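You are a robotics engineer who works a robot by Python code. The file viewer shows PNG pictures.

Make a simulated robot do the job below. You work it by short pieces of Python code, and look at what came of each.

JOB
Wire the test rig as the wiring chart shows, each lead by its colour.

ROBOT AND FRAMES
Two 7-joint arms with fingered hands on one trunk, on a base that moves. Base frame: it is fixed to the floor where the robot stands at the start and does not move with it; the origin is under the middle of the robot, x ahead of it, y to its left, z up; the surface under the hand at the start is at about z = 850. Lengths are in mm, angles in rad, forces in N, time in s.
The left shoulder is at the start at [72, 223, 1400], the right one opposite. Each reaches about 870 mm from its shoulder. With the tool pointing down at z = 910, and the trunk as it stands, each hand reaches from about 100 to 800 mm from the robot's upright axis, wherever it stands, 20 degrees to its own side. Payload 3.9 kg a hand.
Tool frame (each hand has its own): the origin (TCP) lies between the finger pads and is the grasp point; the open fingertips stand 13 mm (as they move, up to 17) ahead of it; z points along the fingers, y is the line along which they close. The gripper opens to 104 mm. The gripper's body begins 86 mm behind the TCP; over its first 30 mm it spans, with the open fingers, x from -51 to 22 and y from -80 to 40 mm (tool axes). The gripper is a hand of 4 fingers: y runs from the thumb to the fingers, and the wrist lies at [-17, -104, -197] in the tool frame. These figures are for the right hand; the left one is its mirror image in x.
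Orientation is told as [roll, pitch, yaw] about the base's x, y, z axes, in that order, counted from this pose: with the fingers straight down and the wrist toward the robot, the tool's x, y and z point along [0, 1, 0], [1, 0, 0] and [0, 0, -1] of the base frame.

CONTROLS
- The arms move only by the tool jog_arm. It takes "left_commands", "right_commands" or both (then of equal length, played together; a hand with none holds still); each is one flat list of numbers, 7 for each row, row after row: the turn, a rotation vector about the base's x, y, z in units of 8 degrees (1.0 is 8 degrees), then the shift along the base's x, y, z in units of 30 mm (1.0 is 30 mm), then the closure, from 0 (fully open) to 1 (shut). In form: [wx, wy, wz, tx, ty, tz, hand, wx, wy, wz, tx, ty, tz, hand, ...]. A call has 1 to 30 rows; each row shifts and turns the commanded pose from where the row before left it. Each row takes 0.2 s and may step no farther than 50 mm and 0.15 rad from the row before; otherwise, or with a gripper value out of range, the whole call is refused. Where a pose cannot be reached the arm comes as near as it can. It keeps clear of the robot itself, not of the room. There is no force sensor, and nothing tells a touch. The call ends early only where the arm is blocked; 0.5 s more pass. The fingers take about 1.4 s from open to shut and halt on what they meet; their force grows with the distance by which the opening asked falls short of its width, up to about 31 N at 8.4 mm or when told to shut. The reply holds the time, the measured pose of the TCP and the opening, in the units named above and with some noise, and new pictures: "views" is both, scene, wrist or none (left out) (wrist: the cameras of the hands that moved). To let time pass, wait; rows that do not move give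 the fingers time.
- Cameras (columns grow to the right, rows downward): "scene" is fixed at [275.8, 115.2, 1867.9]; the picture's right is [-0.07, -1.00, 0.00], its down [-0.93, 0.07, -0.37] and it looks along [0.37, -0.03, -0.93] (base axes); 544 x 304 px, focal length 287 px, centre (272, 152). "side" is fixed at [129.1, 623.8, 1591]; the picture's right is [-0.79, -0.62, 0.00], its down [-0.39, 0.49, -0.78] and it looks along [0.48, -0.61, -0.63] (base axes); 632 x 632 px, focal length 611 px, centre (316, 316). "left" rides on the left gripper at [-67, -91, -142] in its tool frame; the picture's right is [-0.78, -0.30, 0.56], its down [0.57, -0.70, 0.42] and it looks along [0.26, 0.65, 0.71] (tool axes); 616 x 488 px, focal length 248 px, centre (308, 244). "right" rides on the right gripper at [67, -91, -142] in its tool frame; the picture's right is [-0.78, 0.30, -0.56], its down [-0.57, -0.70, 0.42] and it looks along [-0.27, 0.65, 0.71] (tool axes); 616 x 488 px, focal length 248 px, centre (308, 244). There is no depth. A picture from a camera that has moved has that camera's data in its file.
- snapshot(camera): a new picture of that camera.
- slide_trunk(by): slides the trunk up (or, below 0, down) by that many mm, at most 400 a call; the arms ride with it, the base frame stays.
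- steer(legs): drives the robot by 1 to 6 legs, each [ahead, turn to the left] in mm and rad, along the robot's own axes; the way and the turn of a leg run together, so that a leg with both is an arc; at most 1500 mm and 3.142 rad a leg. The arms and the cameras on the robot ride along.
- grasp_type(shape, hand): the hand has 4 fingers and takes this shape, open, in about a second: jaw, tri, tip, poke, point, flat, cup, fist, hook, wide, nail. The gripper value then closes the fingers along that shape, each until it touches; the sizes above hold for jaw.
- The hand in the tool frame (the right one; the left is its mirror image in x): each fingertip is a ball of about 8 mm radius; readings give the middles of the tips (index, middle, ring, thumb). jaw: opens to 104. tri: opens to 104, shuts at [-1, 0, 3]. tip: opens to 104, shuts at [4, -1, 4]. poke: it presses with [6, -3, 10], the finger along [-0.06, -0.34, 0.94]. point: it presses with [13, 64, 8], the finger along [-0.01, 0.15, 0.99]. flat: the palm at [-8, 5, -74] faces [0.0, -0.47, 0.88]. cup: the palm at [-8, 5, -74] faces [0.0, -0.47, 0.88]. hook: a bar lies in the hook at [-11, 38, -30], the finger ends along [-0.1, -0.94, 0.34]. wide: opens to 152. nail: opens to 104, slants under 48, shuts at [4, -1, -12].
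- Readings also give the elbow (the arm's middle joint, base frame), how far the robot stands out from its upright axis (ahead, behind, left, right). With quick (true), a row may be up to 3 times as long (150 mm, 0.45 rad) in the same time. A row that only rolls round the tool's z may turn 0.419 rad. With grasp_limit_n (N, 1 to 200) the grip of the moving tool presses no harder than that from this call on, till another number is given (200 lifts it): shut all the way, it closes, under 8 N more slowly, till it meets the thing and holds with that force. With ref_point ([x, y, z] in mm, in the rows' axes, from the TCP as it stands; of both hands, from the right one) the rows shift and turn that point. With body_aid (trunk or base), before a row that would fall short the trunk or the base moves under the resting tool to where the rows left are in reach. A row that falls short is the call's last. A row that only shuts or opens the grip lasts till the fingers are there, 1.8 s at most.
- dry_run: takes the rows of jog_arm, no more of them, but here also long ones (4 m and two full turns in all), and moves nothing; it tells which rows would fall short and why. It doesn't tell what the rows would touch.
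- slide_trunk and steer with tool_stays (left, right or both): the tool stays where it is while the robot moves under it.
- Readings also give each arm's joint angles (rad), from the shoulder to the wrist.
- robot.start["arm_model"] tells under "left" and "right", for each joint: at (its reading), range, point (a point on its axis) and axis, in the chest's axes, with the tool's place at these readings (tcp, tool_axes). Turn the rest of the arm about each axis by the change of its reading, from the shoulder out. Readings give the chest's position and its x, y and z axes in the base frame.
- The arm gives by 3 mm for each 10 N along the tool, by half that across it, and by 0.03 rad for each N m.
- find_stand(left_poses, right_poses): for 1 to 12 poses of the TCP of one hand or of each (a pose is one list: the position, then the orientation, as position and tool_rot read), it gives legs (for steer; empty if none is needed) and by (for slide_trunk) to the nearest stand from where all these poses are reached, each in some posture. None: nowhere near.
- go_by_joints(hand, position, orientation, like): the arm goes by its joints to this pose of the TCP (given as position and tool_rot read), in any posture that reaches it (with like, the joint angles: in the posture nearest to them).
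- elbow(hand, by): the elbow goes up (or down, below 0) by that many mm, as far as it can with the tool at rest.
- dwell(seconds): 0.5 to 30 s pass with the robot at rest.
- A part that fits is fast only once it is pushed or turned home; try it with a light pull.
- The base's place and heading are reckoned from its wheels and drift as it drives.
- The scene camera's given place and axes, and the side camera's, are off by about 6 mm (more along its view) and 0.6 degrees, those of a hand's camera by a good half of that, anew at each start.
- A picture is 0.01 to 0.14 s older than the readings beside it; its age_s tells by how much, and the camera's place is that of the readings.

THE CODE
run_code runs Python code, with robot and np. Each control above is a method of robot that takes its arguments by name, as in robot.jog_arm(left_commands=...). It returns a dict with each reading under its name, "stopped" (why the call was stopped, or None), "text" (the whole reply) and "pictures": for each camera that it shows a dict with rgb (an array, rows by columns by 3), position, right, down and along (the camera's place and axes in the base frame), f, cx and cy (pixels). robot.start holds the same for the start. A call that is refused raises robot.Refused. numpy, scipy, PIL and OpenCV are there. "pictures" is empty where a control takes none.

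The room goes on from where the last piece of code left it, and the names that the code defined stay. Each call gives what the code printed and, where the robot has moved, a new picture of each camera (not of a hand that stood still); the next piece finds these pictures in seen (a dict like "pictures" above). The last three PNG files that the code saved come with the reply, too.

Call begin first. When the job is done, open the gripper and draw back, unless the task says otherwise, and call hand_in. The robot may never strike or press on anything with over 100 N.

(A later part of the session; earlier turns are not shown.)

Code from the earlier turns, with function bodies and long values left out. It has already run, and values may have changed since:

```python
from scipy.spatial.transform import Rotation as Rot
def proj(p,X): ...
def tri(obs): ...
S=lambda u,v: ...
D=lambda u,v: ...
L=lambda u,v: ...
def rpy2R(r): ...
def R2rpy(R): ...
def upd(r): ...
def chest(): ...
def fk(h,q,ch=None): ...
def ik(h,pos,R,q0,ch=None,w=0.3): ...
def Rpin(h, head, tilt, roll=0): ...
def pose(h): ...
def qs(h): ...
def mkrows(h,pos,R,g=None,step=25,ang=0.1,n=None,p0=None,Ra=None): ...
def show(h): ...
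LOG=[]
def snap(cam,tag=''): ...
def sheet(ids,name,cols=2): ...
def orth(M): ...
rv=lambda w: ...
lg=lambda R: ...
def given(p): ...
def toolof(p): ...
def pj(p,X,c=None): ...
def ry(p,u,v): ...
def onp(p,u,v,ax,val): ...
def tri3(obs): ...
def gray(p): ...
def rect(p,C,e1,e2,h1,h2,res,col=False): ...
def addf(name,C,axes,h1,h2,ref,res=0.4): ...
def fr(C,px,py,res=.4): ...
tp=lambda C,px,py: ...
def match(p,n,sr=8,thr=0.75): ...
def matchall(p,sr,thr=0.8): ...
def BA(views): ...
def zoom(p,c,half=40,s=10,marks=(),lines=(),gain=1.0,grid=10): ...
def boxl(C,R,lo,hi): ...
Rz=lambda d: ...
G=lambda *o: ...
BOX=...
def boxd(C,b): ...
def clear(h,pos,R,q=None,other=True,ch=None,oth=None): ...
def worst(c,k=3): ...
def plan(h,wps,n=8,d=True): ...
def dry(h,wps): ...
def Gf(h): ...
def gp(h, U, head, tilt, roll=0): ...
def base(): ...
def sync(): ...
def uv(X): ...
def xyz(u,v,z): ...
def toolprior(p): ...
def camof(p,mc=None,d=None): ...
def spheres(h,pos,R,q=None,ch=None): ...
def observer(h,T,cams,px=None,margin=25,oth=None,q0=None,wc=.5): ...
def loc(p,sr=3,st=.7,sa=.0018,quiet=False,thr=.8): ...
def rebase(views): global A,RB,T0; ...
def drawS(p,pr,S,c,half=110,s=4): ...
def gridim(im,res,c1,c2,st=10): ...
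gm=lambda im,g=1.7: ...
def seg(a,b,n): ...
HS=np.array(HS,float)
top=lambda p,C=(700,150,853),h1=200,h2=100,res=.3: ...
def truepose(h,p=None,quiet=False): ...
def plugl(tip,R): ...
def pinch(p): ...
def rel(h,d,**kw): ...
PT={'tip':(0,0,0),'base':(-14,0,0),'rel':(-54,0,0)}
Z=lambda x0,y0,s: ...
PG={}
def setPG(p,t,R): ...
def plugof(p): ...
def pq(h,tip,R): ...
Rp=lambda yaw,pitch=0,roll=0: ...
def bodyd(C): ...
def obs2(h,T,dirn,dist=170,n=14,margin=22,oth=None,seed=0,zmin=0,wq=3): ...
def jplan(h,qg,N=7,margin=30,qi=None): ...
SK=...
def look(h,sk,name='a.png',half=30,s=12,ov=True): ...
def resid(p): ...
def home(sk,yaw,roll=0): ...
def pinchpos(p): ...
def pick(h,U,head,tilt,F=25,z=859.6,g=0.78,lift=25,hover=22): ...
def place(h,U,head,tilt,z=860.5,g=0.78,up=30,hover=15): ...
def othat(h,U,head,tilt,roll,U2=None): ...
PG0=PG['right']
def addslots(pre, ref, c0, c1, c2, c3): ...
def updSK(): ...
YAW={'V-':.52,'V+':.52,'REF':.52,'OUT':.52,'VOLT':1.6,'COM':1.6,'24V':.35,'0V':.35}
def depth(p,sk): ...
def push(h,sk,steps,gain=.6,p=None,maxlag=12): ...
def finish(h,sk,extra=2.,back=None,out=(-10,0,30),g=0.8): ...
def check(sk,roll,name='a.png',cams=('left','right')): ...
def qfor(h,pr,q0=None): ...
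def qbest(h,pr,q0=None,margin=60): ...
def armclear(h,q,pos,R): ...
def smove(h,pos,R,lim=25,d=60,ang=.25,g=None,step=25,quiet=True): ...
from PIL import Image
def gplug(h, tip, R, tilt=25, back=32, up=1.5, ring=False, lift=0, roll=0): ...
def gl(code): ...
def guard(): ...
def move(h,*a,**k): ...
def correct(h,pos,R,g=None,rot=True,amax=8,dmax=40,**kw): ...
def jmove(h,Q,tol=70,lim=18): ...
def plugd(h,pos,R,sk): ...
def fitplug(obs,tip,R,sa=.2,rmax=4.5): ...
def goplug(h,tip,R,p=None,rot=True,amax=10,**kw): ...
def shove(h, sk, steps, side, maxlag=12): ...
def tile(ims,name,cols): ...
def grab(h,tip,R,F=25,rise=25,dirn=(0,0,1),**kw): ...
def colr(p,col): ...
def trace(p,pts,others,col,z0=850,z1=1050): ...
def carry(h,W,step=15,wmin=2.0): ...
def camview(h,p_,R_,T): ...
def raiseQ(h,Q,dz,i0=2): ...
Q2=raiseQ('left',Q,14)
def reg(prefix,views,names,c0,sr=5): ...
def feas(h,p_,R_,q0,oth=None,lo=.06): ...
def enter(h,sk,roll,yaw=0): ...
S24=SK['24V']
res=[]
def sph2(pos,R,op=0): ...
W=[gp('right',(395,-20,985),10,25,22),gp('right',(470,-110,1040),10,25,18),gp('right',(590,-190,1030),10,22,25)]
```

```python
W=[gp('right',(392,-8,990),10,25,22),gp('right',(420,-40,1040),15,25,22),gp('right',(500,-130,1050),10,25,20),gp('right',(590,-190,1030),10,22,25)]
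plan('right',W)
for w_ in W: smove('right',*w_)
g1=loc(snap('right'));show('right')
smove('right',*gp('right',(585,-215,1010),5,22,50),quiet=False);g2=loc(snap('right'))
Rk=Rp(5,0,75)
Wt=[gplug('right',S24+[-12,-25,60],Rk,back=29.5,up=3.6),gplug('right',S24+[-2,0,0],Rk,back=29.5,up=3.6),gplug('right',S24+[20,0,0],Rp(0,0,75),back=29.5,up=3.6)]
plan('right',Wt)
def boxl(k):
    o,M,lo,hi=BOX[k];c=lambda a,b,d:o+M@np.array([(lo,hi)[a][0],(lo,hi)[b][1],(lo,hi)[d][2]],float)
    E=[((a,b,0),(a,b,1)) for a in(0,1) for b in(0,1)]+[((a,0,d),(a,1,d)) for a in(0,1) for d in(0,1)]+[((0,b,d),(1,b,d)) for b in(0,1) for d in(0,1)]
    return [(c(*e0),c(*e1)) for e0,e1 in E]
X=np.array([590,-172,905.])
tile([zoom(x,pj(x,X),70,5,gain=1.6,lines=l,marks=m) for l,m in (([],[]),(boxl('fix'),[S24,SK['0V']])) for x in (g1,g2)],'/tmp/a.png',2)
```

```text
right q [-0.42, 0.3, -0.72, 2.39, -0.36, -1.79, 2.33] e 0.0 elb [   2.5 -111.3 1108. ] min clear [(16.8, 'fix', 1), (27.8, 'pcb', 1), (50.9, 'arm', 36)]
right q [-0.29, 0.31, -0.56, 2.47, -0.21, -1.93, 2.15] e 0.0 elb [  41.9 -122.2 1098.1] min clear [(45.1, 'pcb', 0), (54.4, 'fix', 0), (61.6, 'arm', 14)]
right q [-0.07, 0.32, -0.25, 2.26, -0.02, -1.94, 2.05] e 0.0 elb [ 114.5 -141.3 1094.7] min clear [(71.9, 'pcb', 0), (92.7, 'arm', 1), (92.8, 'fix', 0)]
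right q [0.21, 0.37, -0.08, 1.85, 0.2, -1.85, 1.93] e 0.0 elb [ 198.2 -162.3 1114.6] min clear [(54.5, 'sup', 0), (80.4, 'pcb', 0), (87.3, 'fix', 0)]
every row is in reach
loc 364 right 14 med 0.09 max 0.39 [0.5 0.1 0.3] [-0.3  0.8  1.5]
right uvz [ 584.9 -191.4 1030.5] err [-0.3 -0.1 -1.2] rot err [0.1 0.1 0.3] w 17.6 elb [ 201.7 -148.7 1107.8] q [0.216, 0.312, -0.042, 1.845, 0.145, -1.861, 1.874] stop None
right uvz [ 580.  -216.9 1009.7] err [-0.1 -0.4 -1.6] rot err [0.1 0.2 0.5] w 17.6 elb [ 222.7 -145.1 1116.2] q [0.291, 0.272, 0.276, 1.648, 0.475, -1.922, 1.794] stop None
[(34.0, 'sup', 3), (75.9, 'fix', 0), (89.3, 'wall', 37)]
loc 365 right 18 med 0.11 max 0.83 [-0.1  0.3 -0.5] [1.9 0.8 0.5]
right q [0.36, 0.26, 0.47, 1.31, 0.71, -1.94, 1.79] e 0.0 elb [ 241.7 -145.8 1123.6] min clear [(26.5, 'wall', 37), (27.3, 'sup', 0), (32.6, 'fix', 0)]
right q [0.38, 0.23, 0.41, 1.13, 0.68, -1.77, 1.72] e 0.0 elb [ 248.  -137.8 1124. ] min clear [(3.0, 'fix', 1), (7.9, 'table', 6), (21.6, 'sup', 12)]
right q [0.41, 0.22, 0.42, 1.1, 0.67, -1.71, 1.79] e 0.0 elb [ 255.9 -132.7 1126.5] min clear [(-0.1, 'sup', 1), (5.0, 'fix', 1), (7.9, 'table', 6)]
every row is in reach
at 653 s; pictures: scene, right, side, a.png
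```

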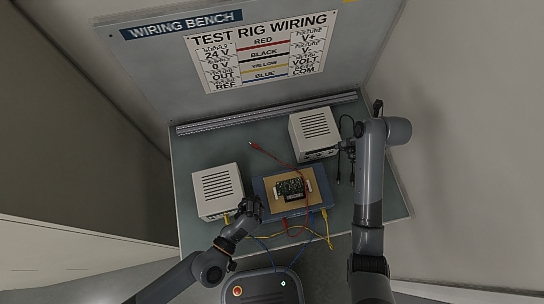

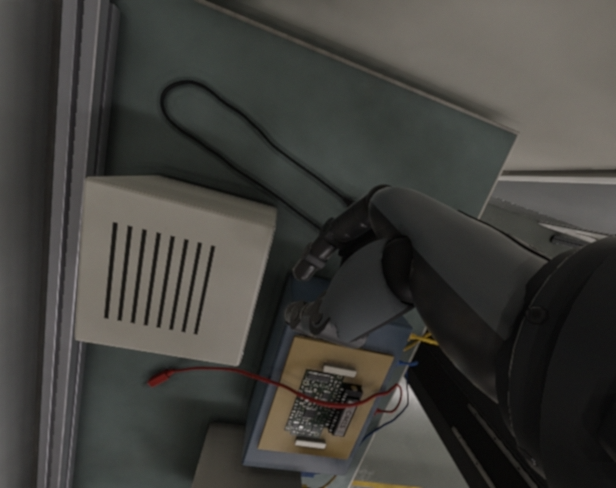

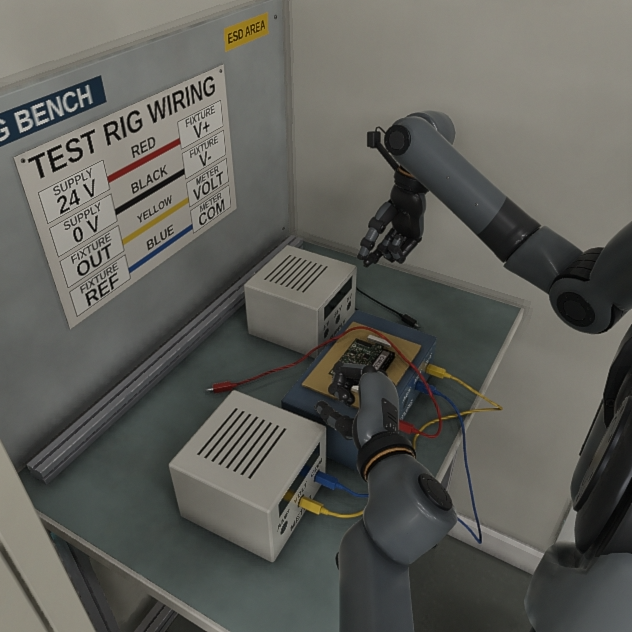

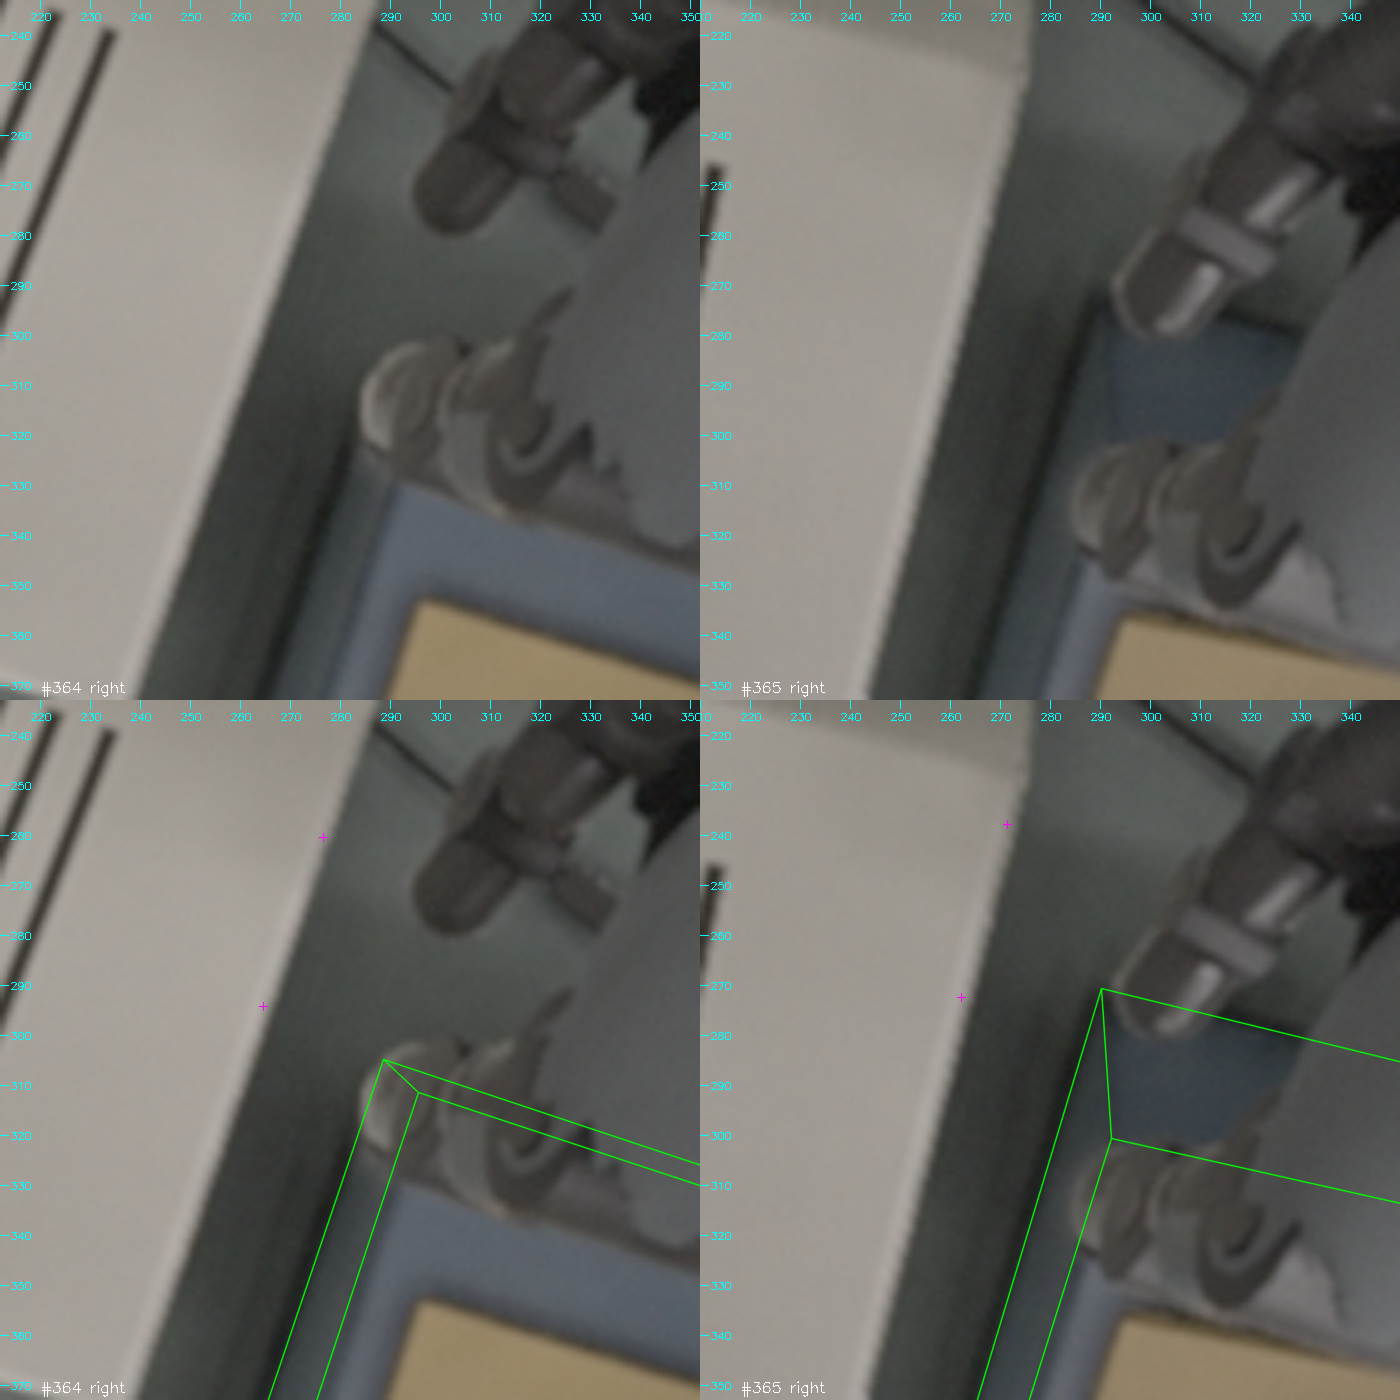

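```python
q24,e=ik('right',*Wt[1],np.array([0.38,0.23,0.41,1.13,0.68,-1.77,1.72]));C1,r1=spheres('right',*Wt[1],q24)
q_,e=ik('right',*Wt[0],q24);C2,r2=spheres('right',*Wt[0],q_)
oth24=(np.vstack([C1,C2]),np.r_[r1,r2])
O=obs2('left',S24+[-6,0,0],(-.36,1,.62),oth=oth24,margin=26,dist=200,n=18,zmin=0,wq=1.5,seed=1)
W=[gp('right',(620,-130,1040),25,25,20),gp('right',(705,30,1020),38,25,0),gp('right',(712,38,900),38,25,0)]
plan('right',W,d=False)
```

```text
0 cost 4 cam [ 544.  -10. 1006.] px [479.  96.] tcp [ 623. -164. 1059.] toolz [ 0.9 -0.5  0. ] q [0.87, 0.06, -1.1, 0.98, -2.54, -0.12, 1.65] [(26.0, 'pcb', 38), (47.0, 'fix', 38), (52.7, 'arm', 6)]
1 cost 5 cam [ 538.   -4. 1006.] px [475.  97.] tcp [ 591. -168. 1062.] toolz [ 0.8 -0.6  0.1] q [0.91, 0.1, -1.24, 1.03, -2.37, -0.2, 1.38] [(25.9, 'pcb', 38), (46.9, 'fix', 38), (50.0, 'arm', 5)]
2 cost 6 cam [ 534.   -1. 1006.] px [486.  93.] tcp [ 618. -150. 1066.] toolz [ 0.9 -0.4  0. ] q [0.87, 0.11, -1.22, 1.01, -2.02, -0.24, 1.24] [(26.0, 'pcb', 38), (47.0, 'fix', 38), (65.5, 'arm', 6)]
3 cost 8 cam [ 529.   -0. 1007.] px [461.  99.] tcp [ 622. -147. 1059.] toolz [ 0.9 -0.4  0. ] q [0.68, 0.02, -0.92, 1.07, -2.55, -0.02, 1.41] [(27.4, 'pcb', 38), (48.4, 'fix', 38), (61.1, 'arm', 6)]
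right q [0.26, 0.3, -0.18, 1.85, 0.1, -1.77, 1.78] e 0.0 elb [ 214.5 -141.1 1110.7] min clear [(35.1, 'sup', 3), (75.1, 'fix', 0), (81.8, 'pcb', 1)]
right q [0.49, 0.17, -0.62, 1.48, -0.22, -1.54, 1.95] e 0.0 elb [ 277.6  -87.8 1129.5] min clear [(56.8, 'arm', 42), (58.2, 'sup', 0), (89.9, 'pcb', 29)]
right q [0.49, 0.12, -0.72, 1.11, -0.27, -1.24, 2.14] e 0.0 elb [ 275.3  -71.2 1126.6] min clear [(4.4, 'arm', 43), (42.0, 'table', 0), (50.7, 'pcb', 35)]
at 653 s; pictures: none, as the robot has not moved
```

```python
show('left');show('right')
for q in Q2: print(uv(fk('left',q)[0]).round(), q.round(2).tolist())
print(qs('left'))
```

```text
left uvz [ 486.7   95.1 1007.6] err [ 0.8 -1.9  1.3] rot err [ 0.2  0.2 -0.1] w 22.0 elb [ 196.4  545.2 1131.5] q [0.063, 0.679, -1.051, 1.824, -1.834, -0.443, 1.388] stop None
right uvz [ 580.  -216.9 1009.7] err [-0.1 -0.4 -1.6] rot err [0.1 0.2 0.5] w 17.6 elb [ 222.7 -145.1 1116.2] q [0.291, 0.272, 0.276, 1.648, 0.475, -1.922, 1.794] stop None
[519. 318. 888.] [-0.07, 1.02, -0.92, 1.77, -1.2, -0.42, 1.94]
[564. 325. 927.] [-0.03, 1.03, -0.87, 1.76, -1.32, -0.45, 1.98]
[596. 317. 979.] [0.01, 1.04, -0.81, 1.8, -1.37, -0.46, 1.97]
[ 607.  287. 1009.] [0.05, 1.0, -0.8, 1.8, -1.5, -0.46, 2.01]
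[ 600.  243. 1026.] [0.07, 0.94, -0.81, 1.81, -1.64, -0.45, 2.06]
[ 579.  195. 1032.] [0.09, 0.87, -0.84, 1.82, -1.77, -0.42, 2.1]
[ 549.  145. 1033.] [0.1, 0.8, -0.88, 1.83, -1.91, -0.39, 2.15]
[ 512.   98. 1026.] [0.11, 0.73, -0.93, 1.82, -2.04, -0.36, 2.2]
[466.  58. 994.] [0.13, 0.66, -1.03, 1.76, -2.2, -0.36, 2.27]
[ 0.1  0.7 -1.1  1.8 -1.8 -0.4  1.4]
at 653 s; pictures: none, as the robot has not moved
```

```python
Q3=jplan('left',Q2[2].copy(),N=6,margin=35,qi=Q2[6].copy())
```

```text
[ 518.  125. 1017.] elb [ 201.  557. 1142.] [(28.1, 'met', 12), (61.3, 'pcb', 0)]
  [ 546.  158. 1022.] elb [ 204.  569. 1152.] [(35.7, 'met', 12), (82.8, 'fix', 0)]
  [ 569.  191. 1025.] elb [ 206.  582. 1164.] [(39.5, 'met', 1), (104.4, 'fix', 0)]
  [ 588.  225. 1025.] elb [ 206.  594. 1176.] [(40.4, 'met', 1), (83.1, 'cab', 43)]
  [ 601.  258. 1019.] elb [ 204.  605. 1187.] [(35.0, 'met', 1), (65.6, 'cab', 43)]
  [ 604.  290. 1004.] elb [ 199.  615. 1198.] [(31.1, 'met', 1), (55.9, 'cab', 43)]
  [596. 317. 979.] elb [ 191.  622. 1207.] [(29.2, 'met', 0), (43.5, 'cab', 37)]
every row is in reach
at 653 s; pictures: scene, side
```

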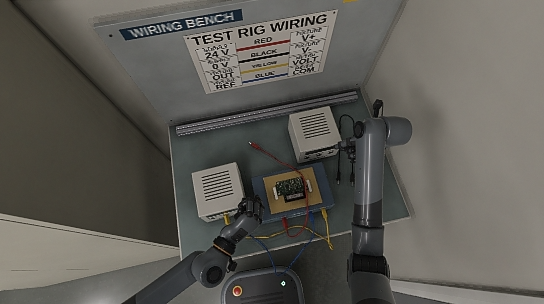

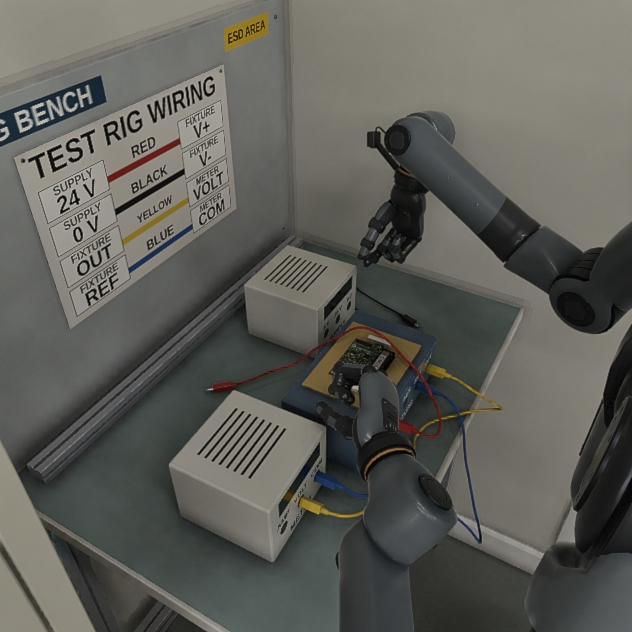

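```python
jmove('left',Q3[:-1])
W=[gp('right',(700,-60,1020),25,24,20),gp('right',(716,41,960),38,25,0),gp('right',(716,41,910),38,25,0)]
plan('right',W+[gp('right',(716,41,859.5),38,25,0)])
```

```text
left uvz [ 603.8  290.  1005.6] err [ 0.5 -1.1  1.9] rot err [ 0.   0.  -0.3] w 22.0 elb [ 184.1  608.1 1188. ] q [-0.01, 0.955, -0.74, 1.815, -1.48, -0.421, 1.869] stop None
[(35.7, 'met', 1), (57.3, 'cab', 37), (136.1, 'table', 1)]
right q [0.51, 0.2, -0.3, 1.47, 0.07, -1.67, 1.89] e 0.0 elb [ 285.2 -103.3 1136.9] min clear [(26.5, 'sup', 3), (71.2, 'fix', 0), (76.0, 'pcb', 29)]
right q [0.51, 0.13, -0.66, 1.28, -0.24, -1.38, 2.04] e 0.0 elb [ 278.9  -73.8 1128.9] min clear [(43.9, 'sup', 3), (77.3, 'met', 15), (97.6, 'pcb', 26)]
right q [0.5, 0.11, -0.7, 1.12, -0.26, -1.26, 2.12] e 0.0 elb [ 277.8  -67.7 1127.9] min clear [(52.0, 'table', 0), (56.4, 'met', 35), (60.5, 'pcb', 35)]
right q [0.53, 0.07, -0.75, 0.92, -0.28, -1.11, 2.21] e 0.0 elb [ 283.2  -55.4 1131.1] min clear [(1.5, 'table', 0), (21.5, 'met', 36), (23.9, 'pcb', 36)]
every row is in reach
at 658 s; pictures: scene, left, side
```

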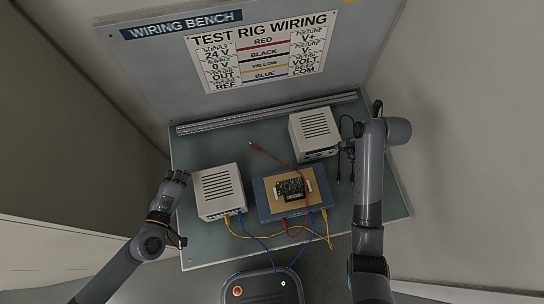

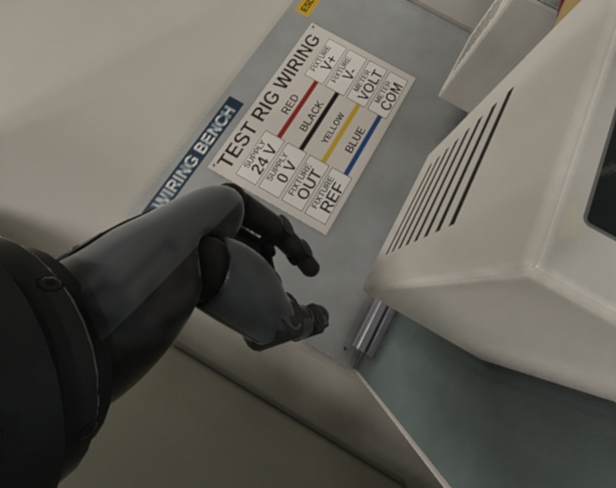

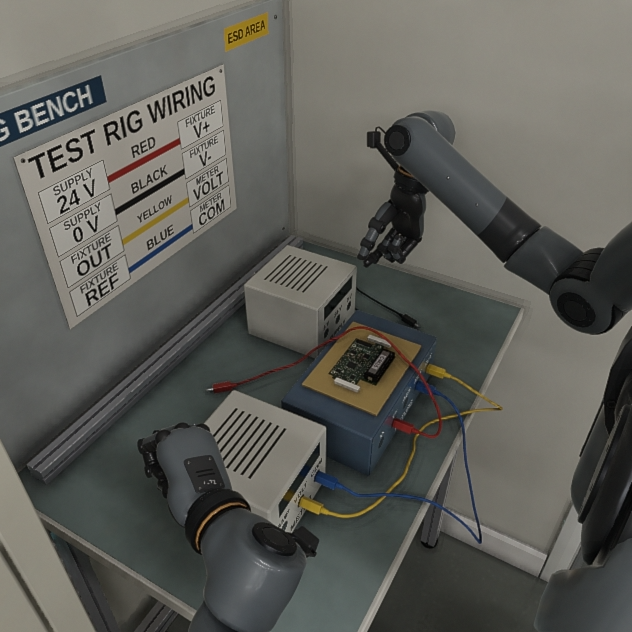

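```python
smove('right',*gp('right',(610,-190,1030),10,22,42))
smove('right',*gp('right',(700,-60,1030),25,24,20))
smove('right',*gp('right',(716,41,960),38,25,0))
smove('right',*gp('right',(716,41,910),38,25,0),g=0.78)
show('right')
p=loc(snap('right'))
Image.fromarray(top(p,(720,45,862),60,60,.15)).save('/tmp/a.png')
```

```text
right uvz [712.   39.6 908. ] err [-0.1  1.5 -3.4] rot err [0.  0.3 0.4] w 21.3 elb [ 289.   -84.1 1136.3] q [0.55, 0.18, -0.819, 1.14, -0.155, -1.271, 2.185] stop None
loc 366 right 12 med 0.05 max 0.12 [-0.2  0.2  0.3] [-2.2  0.7 -0.4]
at 666 s; pictures: scene, right, side, a.png
```

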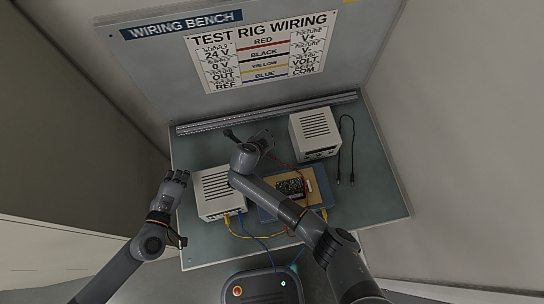

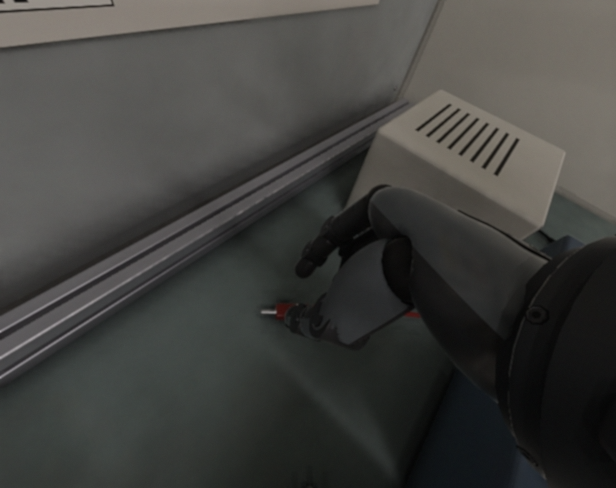

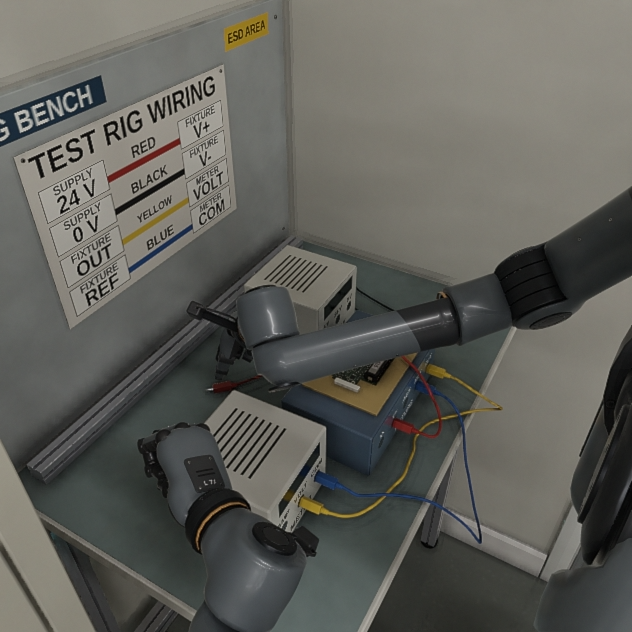

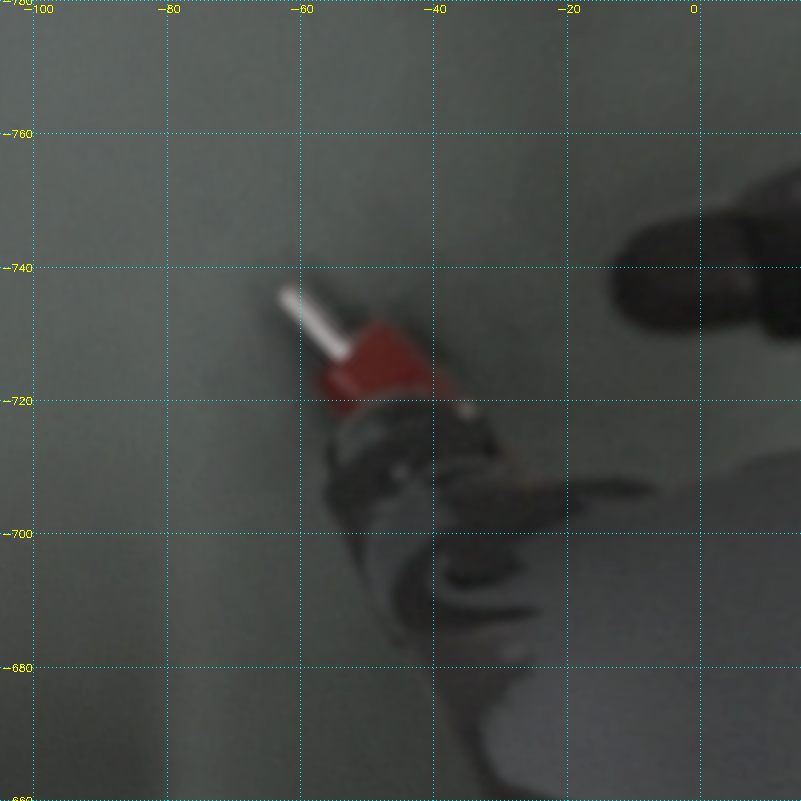

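```python
move('right',*gp('right',(706,52,893),38,25,0),step=10,quiet=True)
p=loc(snap('right'))
a=top(p,(715,42,862),45,45,.12)
Image.fromarray(a).save('/tmp/a.png')
Image.fromarray(zoom(p,pj(p,(715,42,858)),40,10,gain=1.6,grid=5)).save('/tmp/b.png')
```

```text
loc 367 right 10 med 0.07 max 0.16 [ 0.   0.4 -0.2] [-1.4  0.8  0.1]
at 667 s; pictures: scene, right, side, a.png, b.png
```

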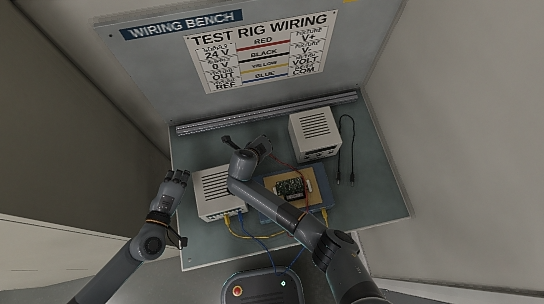

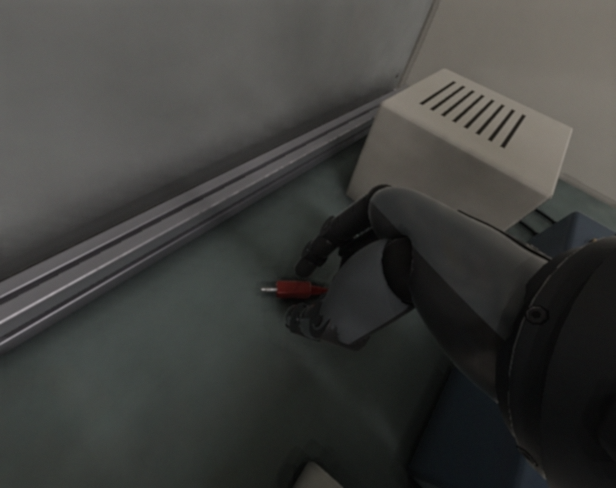

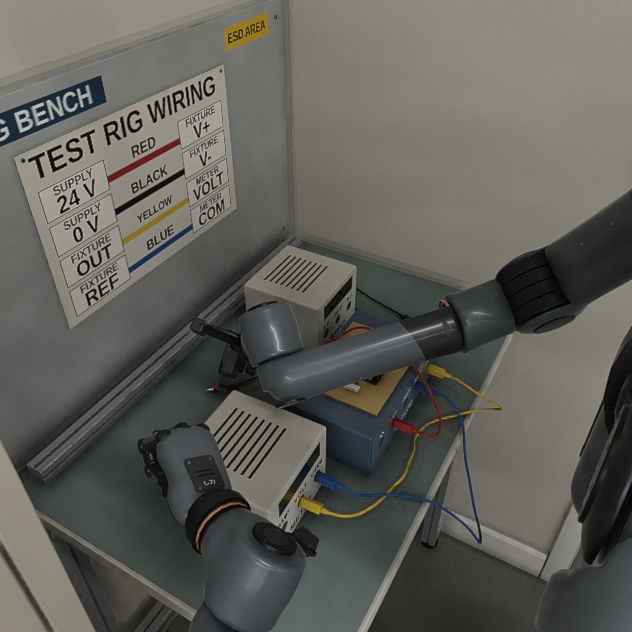

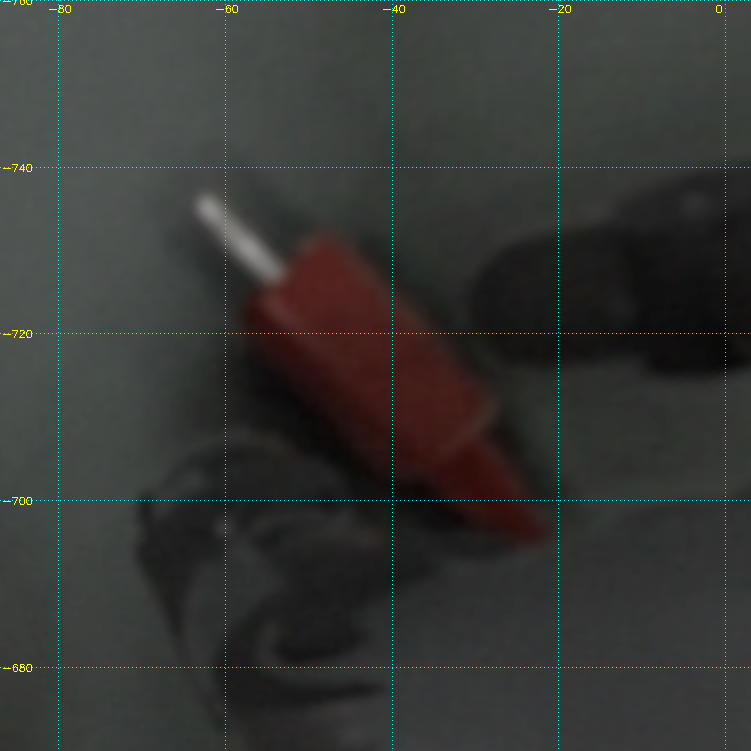

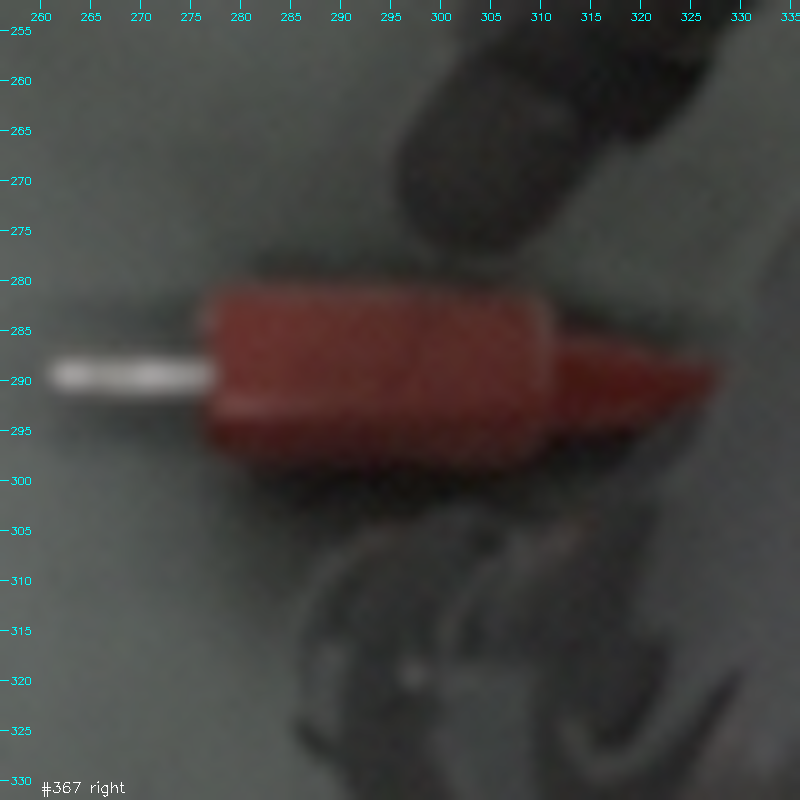

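```python
tR2=np.array([738.2,61.8,856.]);RR2=Rp(44.3,0,0)
ov=zoom(p,pj(p,(715,42,858)),40,10,gain=1.6,grid=5,lines=plugl(tR2,RR2))
Image.fromarray(ov).save('/tmp/a.png');print(PT.keys(),PG0)
```

```text
Traceback (most recent call last):
  File "code193", line 2, in <module>
    ov=zoom(p,pj(p,(715,42,858)),40,10,gain=1.6,grid=5,lines=plugl(tR2,RR2))
                                                             ~~~~~^^^^^^^^^
  File "code34", line 10, in plugl
    L=boxl(np.array(tip),R,(-44,-6,-6),(-14,6,6));L.append((np.array(tip),tip+R@[-54,0,0]));return L
TypeError: boxl() takes 1 positional argument but 4 were given
at 667 s; pictures: none, as the robot has not moved
```

```python
def plugl(tip,R):
    tip=np.array(tip,float);lo=(-44,-6,-6);hi=(-14,6,6);L=[]
    import itertools
    cs=list(itertools.product(*zip(lo,hi)))
    for i,a in enumerate(cs):
        for b in cs[i+1:]:
            if sum(x!=y for x,y in zip(a,b))==1: L.append((tip+R@np.array(a,float),tip+R@np.array(b,float)))
    L.append((tip,tip+R@[-54,0,0]));return L
ov=zoom(p,pj(p,(715,42,858)),40,10,gain=1.6,grid=5,lines=plugl(tR2,RR2))
Image.fromarray(ov).save('/tmp/a.png');print(PT,PG0)
```

```text
{'tip': (0, 0, 0), 'base': (-14, 0, 0), 'rel': (-54, 0, 0), 'flt': (-14.3, 5.7, 5.7), 'flb': (-14.3, 5.7, -5.7), 'frt': (-14.3, -5.7, 5.7), 'frb': (-14.3, -5.7, -5.7), 'rlt': (-43.7, 5.7, 5.7), 'rlb': (-43.7, 5.7, -5.7), 'rrt': (-43.7, -5.7, 5.7), 'rrb': (-43.7, -5.7, -5.7)} (array([ 27.4, -11.8,  20.3]), array([[ 0.9, -0.4,  0.4],
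       [-0.3, -0.9, -0.2],
       [ 0.4,  0. , -0.9]]))
at 667 s; pictures: a.png
```

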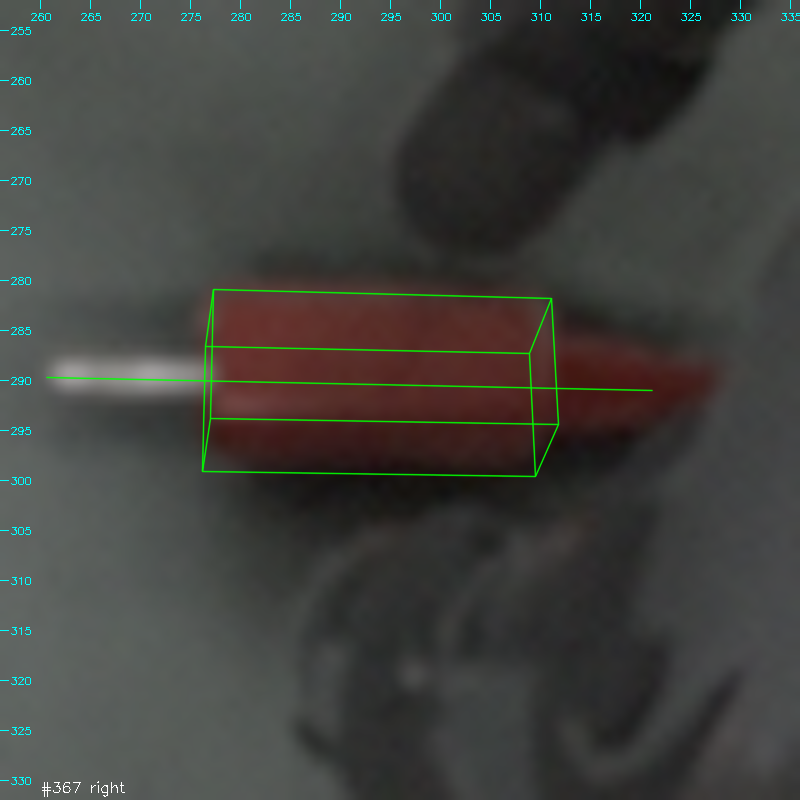

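```python
p0,p1=pick('right',(717.4,40.9),37.3,25,z=859.5)
tile([zoom(x,pj(x,pinchpos(x)),45,7,gain=1.6) for x in (p0,p1)],'/tmp/a.png',2)
```

```text
no features 368
correct [0.9 0.9 0.9] [ 0.  -0.4 -0.2]
loc 369 right 6 med 0.07 max 0.11 [-0.5  0.4  0.2] [-0.4  0.4 -0.3]
hover err [-0.6  0.7 -0.7]
no features 370
low err [-0.8  0.9  1.4]
no features 371
at [717.5  40.6 860.6]
widths 3.4 3.1
loc 372 right 6 med 0.06 max 0.09 [-0.5  0.  -0.2] [ 0.2  0.2 -0.4]
lifted [717.5  40.6 885.2] 3.7 [[7.8, 10.0, 4.4], [-11.1, -2.4, -58.1], [-30.3, -4.3, -65.1], [0.6, -12.3, 2.5]]
at 674 s; pictures: scene, right, side, a.png
```

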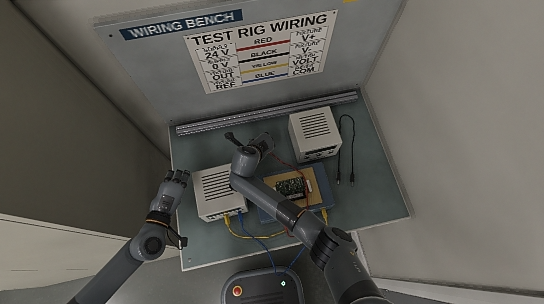

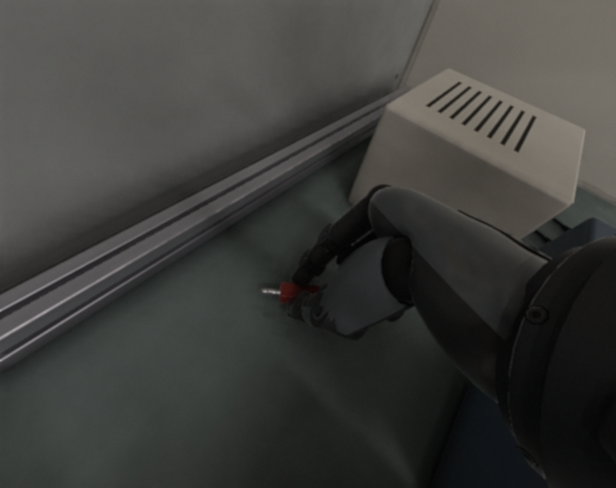

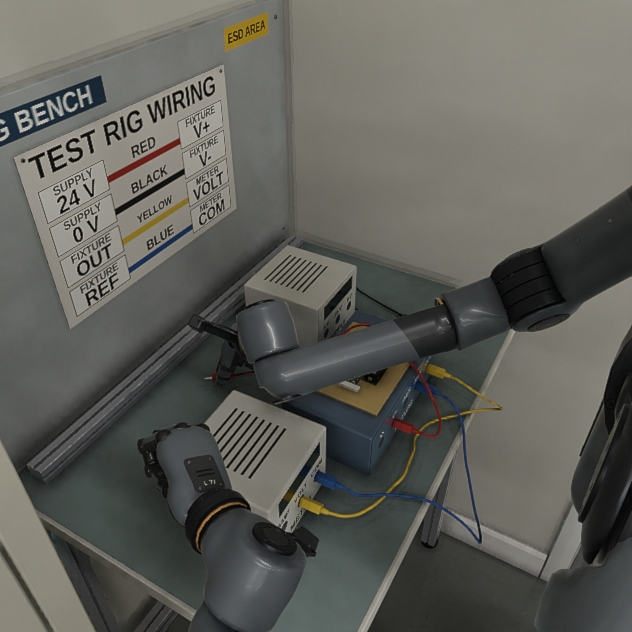

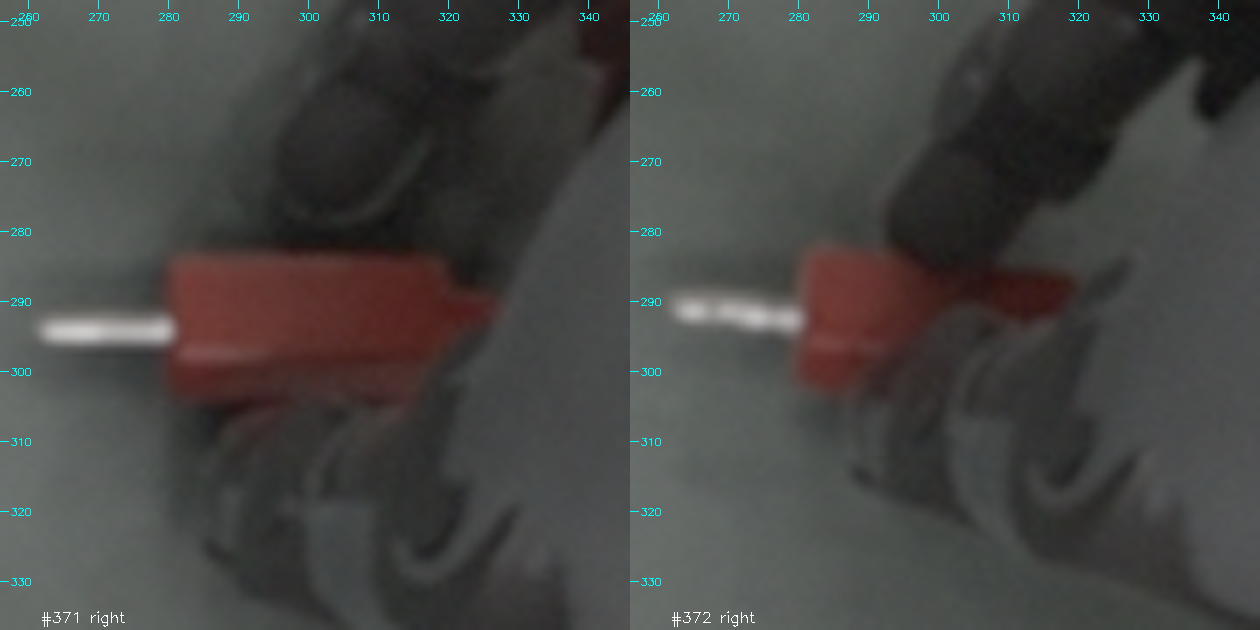

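```python
PG['right']=(PG0[0]-2.5*PG0[1][:,0],PG0[1].copy())
t,R=plugof(p1);print(t,Rot.from_matrix(R).as_euler('xyz',degrees=True))
held=[x for x in LOG if x['cam']=='right' and 'obs' in x]
print([ (x['id'],uv(x['tcp'][0]).round().tolist()) for x in LOG[300:366] if x['cam']=='right'])
Image.fromarray(zoom(p1,(295,290),40,10,gain=1.6,grid=5,lines=plugl(t,R))).save('/tmp/a.png')
```

```text
[737.7  60.2 880.6] [-4.5 -1.  41.8]
[(300, [731.0, -14.0, 991.0]), (301, [731.0, -14.0, 905.0]), (302, [729.0, -13.0, 883.0]), (303, [730.0, -13.0, 885.0]), (304, [729.0, -13.0, 863.0]), (305, [729.0, -12.0, 863.0]), (306, [729.0, -14.0, 882.0]), (307, [555.0, 146.0, 1004.0]), (308, [542.0, 147.0, 991.0]), (309, [544.0, 148.0, 976.0]), (310, [545.0, 148.0, 1007.0]), (311, [546.0, 145.0, 1030.0]), (312, [552.0, 137.0, 1031.0]), (313, [552.0, 151.0, 1024.0]), (314, [549.0, 158.0, 992.0]), (315, [554.0, 160.0, 996.0]), (316, [556.0, 159.0, 979.0]), (317, [554.0, 159.0, 977.0]), (318, [552.0, 158.0, 999.0]), (321, [593.0, -56.0, 1090.0]), (334, [409.0, 53.0, 1000.0]), (335, [366.0, -2.0, 938.0]), (337, [371.0, -3.0, 896.0]), (338, [371.0, -3.0, 896.0]), (339, [381.0, -1.0, 898.0]), (341, [386.0, -1.0, 895.0]), (342, [386.0, -1.0, 895.0]), (343, [386.0, 0.0, 897.0]), (344, [389.0, -2.0, 897.0]), (345, [391.0, -0.0, 897.0]), (346, [393.0, -0.0, 897.0]), (347, [393.0, -0.0, 897.0]), (348, [394.0, -1.0, 895.0]), (349, [398.0, -2.0, 897.0]), (350, [398.0, 0.0, 896.0]), (351, [400.0, -0.0, 897.0]), (353, [400.0, -0.0, 897.0]), (354, [401.0, 0.0, 897.0]), (355, [402.0, 2.0, 897.0]), (356, [405.0, 1.0, 898.0]), (358, [405.0, 1.0, 898.0]), (359, [405.0, 1.0, 898.0]), (360, [404.0, 1.0, 899.0]), (361, [404.0, 1.0, 898.0]), (363, [396.0, 3.0, 927.0]), (364, [585.0, -191.0, 1030.0]), (365, [580.0, -217.0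, 1010.0])]
at 674 s; pictures: a.png
```

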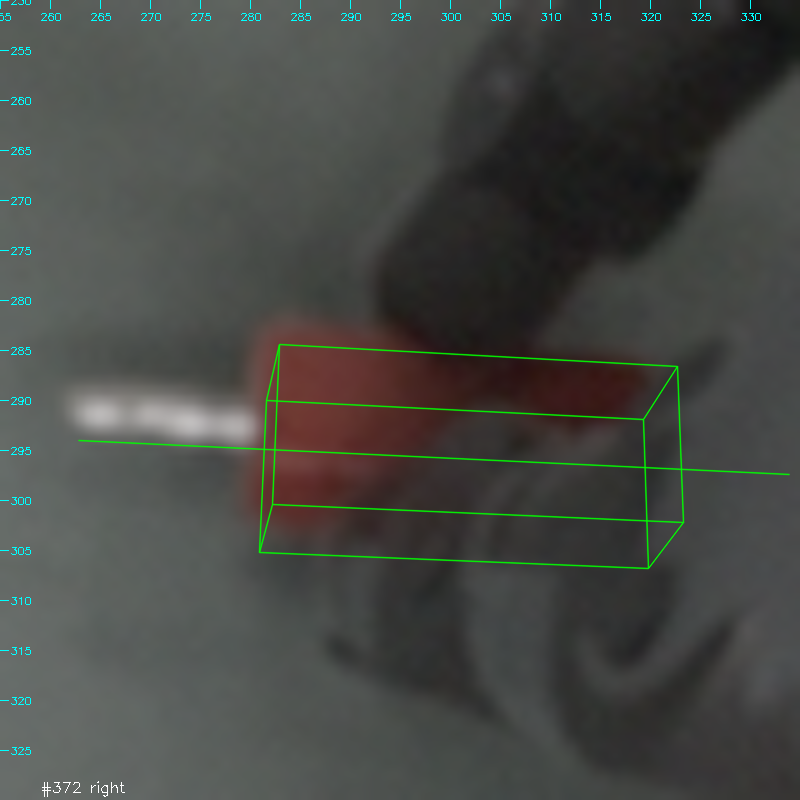

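```python
RS24=lambda yaw=0,roll=72:Rp(YAW['24V']+yaw,0,roll)
W=[gp('right',(700,20,950),34,25,0),gp('right',(680,-10,1025),28,25,8),gp('right',(620,-150,1030),12,24,35),pq('right',SK['24V']+[-20,-35,115],RS24(4,55)),pq('right',SK['24V']+[-17,-25,60],RS24(5,68))]
plan('right',W)
```

```text
right q [0.5, 0.24, -0.76, 1.35, -0.17, -1.43, 2.17] e 0.0 elb [ 275.  -103.8 1130.2] min clear [(37.3, 'table', 1), (45.7, 'met', 36), (50.5, 'pcb', 36)]
right q [0.47, 0.27, -0.58, 1.61, -0.04, -1.69, 2.08] e 0.0 elb [ 271.7 -117.9 1131.3] min clear [(60.2, 'sup', 29), (79.9, 'pcb', 26), (81.7, 'fix', 27)]
right q [0.3, 0.34, -0.06, 1.76, 0.35, -1.85, 1.97] e 0.0 elb [ 226.5 -153.2 1119.3] min clear [(47.2, 'sup', 3), (78.2, 'pcb', 29), (88.2, 'fix', 3)]
right q [0.25, 0.32, 0.31, 1.66, 0.67, -1.97, 1.93] e 0.0 elb [ 208.7 -160.6 1115.4] min clear [(38.0, 'sup', 3), (62.6, 'wall', 37), (69.9, 'fix', 0)]
right q [0.3, 0.32, 0.37, 1.36, 0.8, -1.88, 1.79] e 0.0 elb [ 223.  -161.1 1121. ] min clear [(30.0, 'wall', 37), (35.0, 'fix', 0), (36.1, 'sup', 1)]
every row is in reach
at 674 s; pictures: scene, side
```

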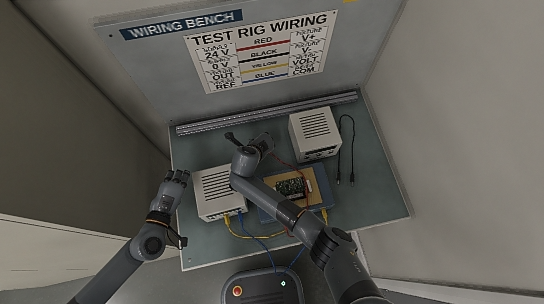

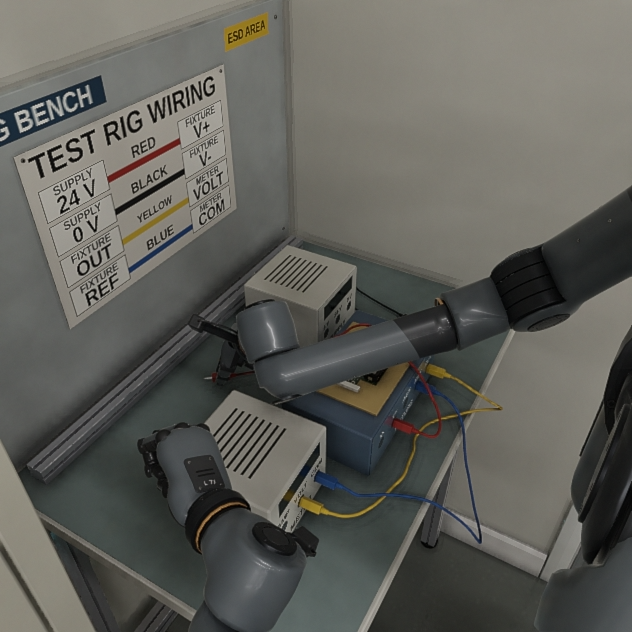

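```python
carry('right',W[:4])
p=loc(snap('right'));t,R=plugof(p)
Image.fromarray(zoom(p,(295,290),40,8,gain=1.6,grid=5,lines=plugl(t,R))).save('/tmp/a.png')
```

```text
w 3.2 index [7.8, 10.0, 4.4] thumb [0.3, -11.6, 2.7]
w 3.2 index [7.8, 10.0, 4.4] thumb [0.3, -11.6, 2.7]
w 3.2 index [7.8, 10.0, 4.4] thumb [0.3, -11.6, 2.7]
w 3.2 index [7.8, 10.0, 4.4] thumb [0.4, -10.7, 2.8]
right uvz [ 561.2 -219.4 1007.9] err [ 0.6 -1.1 -1.8] rot err [0.2 0.2 0.2] w 3.2 elb [ 195.9 -183.9 1122.8] q [0.211, 0.417, 0.241, 1.658, 0.789, -1.906, 1.984] stop None
loc 373 right 22 med 0.09 max 0.98 [ 0.   0.3 -0.5] [ 0.4 -1.   1.5]
at 685 s; pictures: scene, right, side, a.png
```

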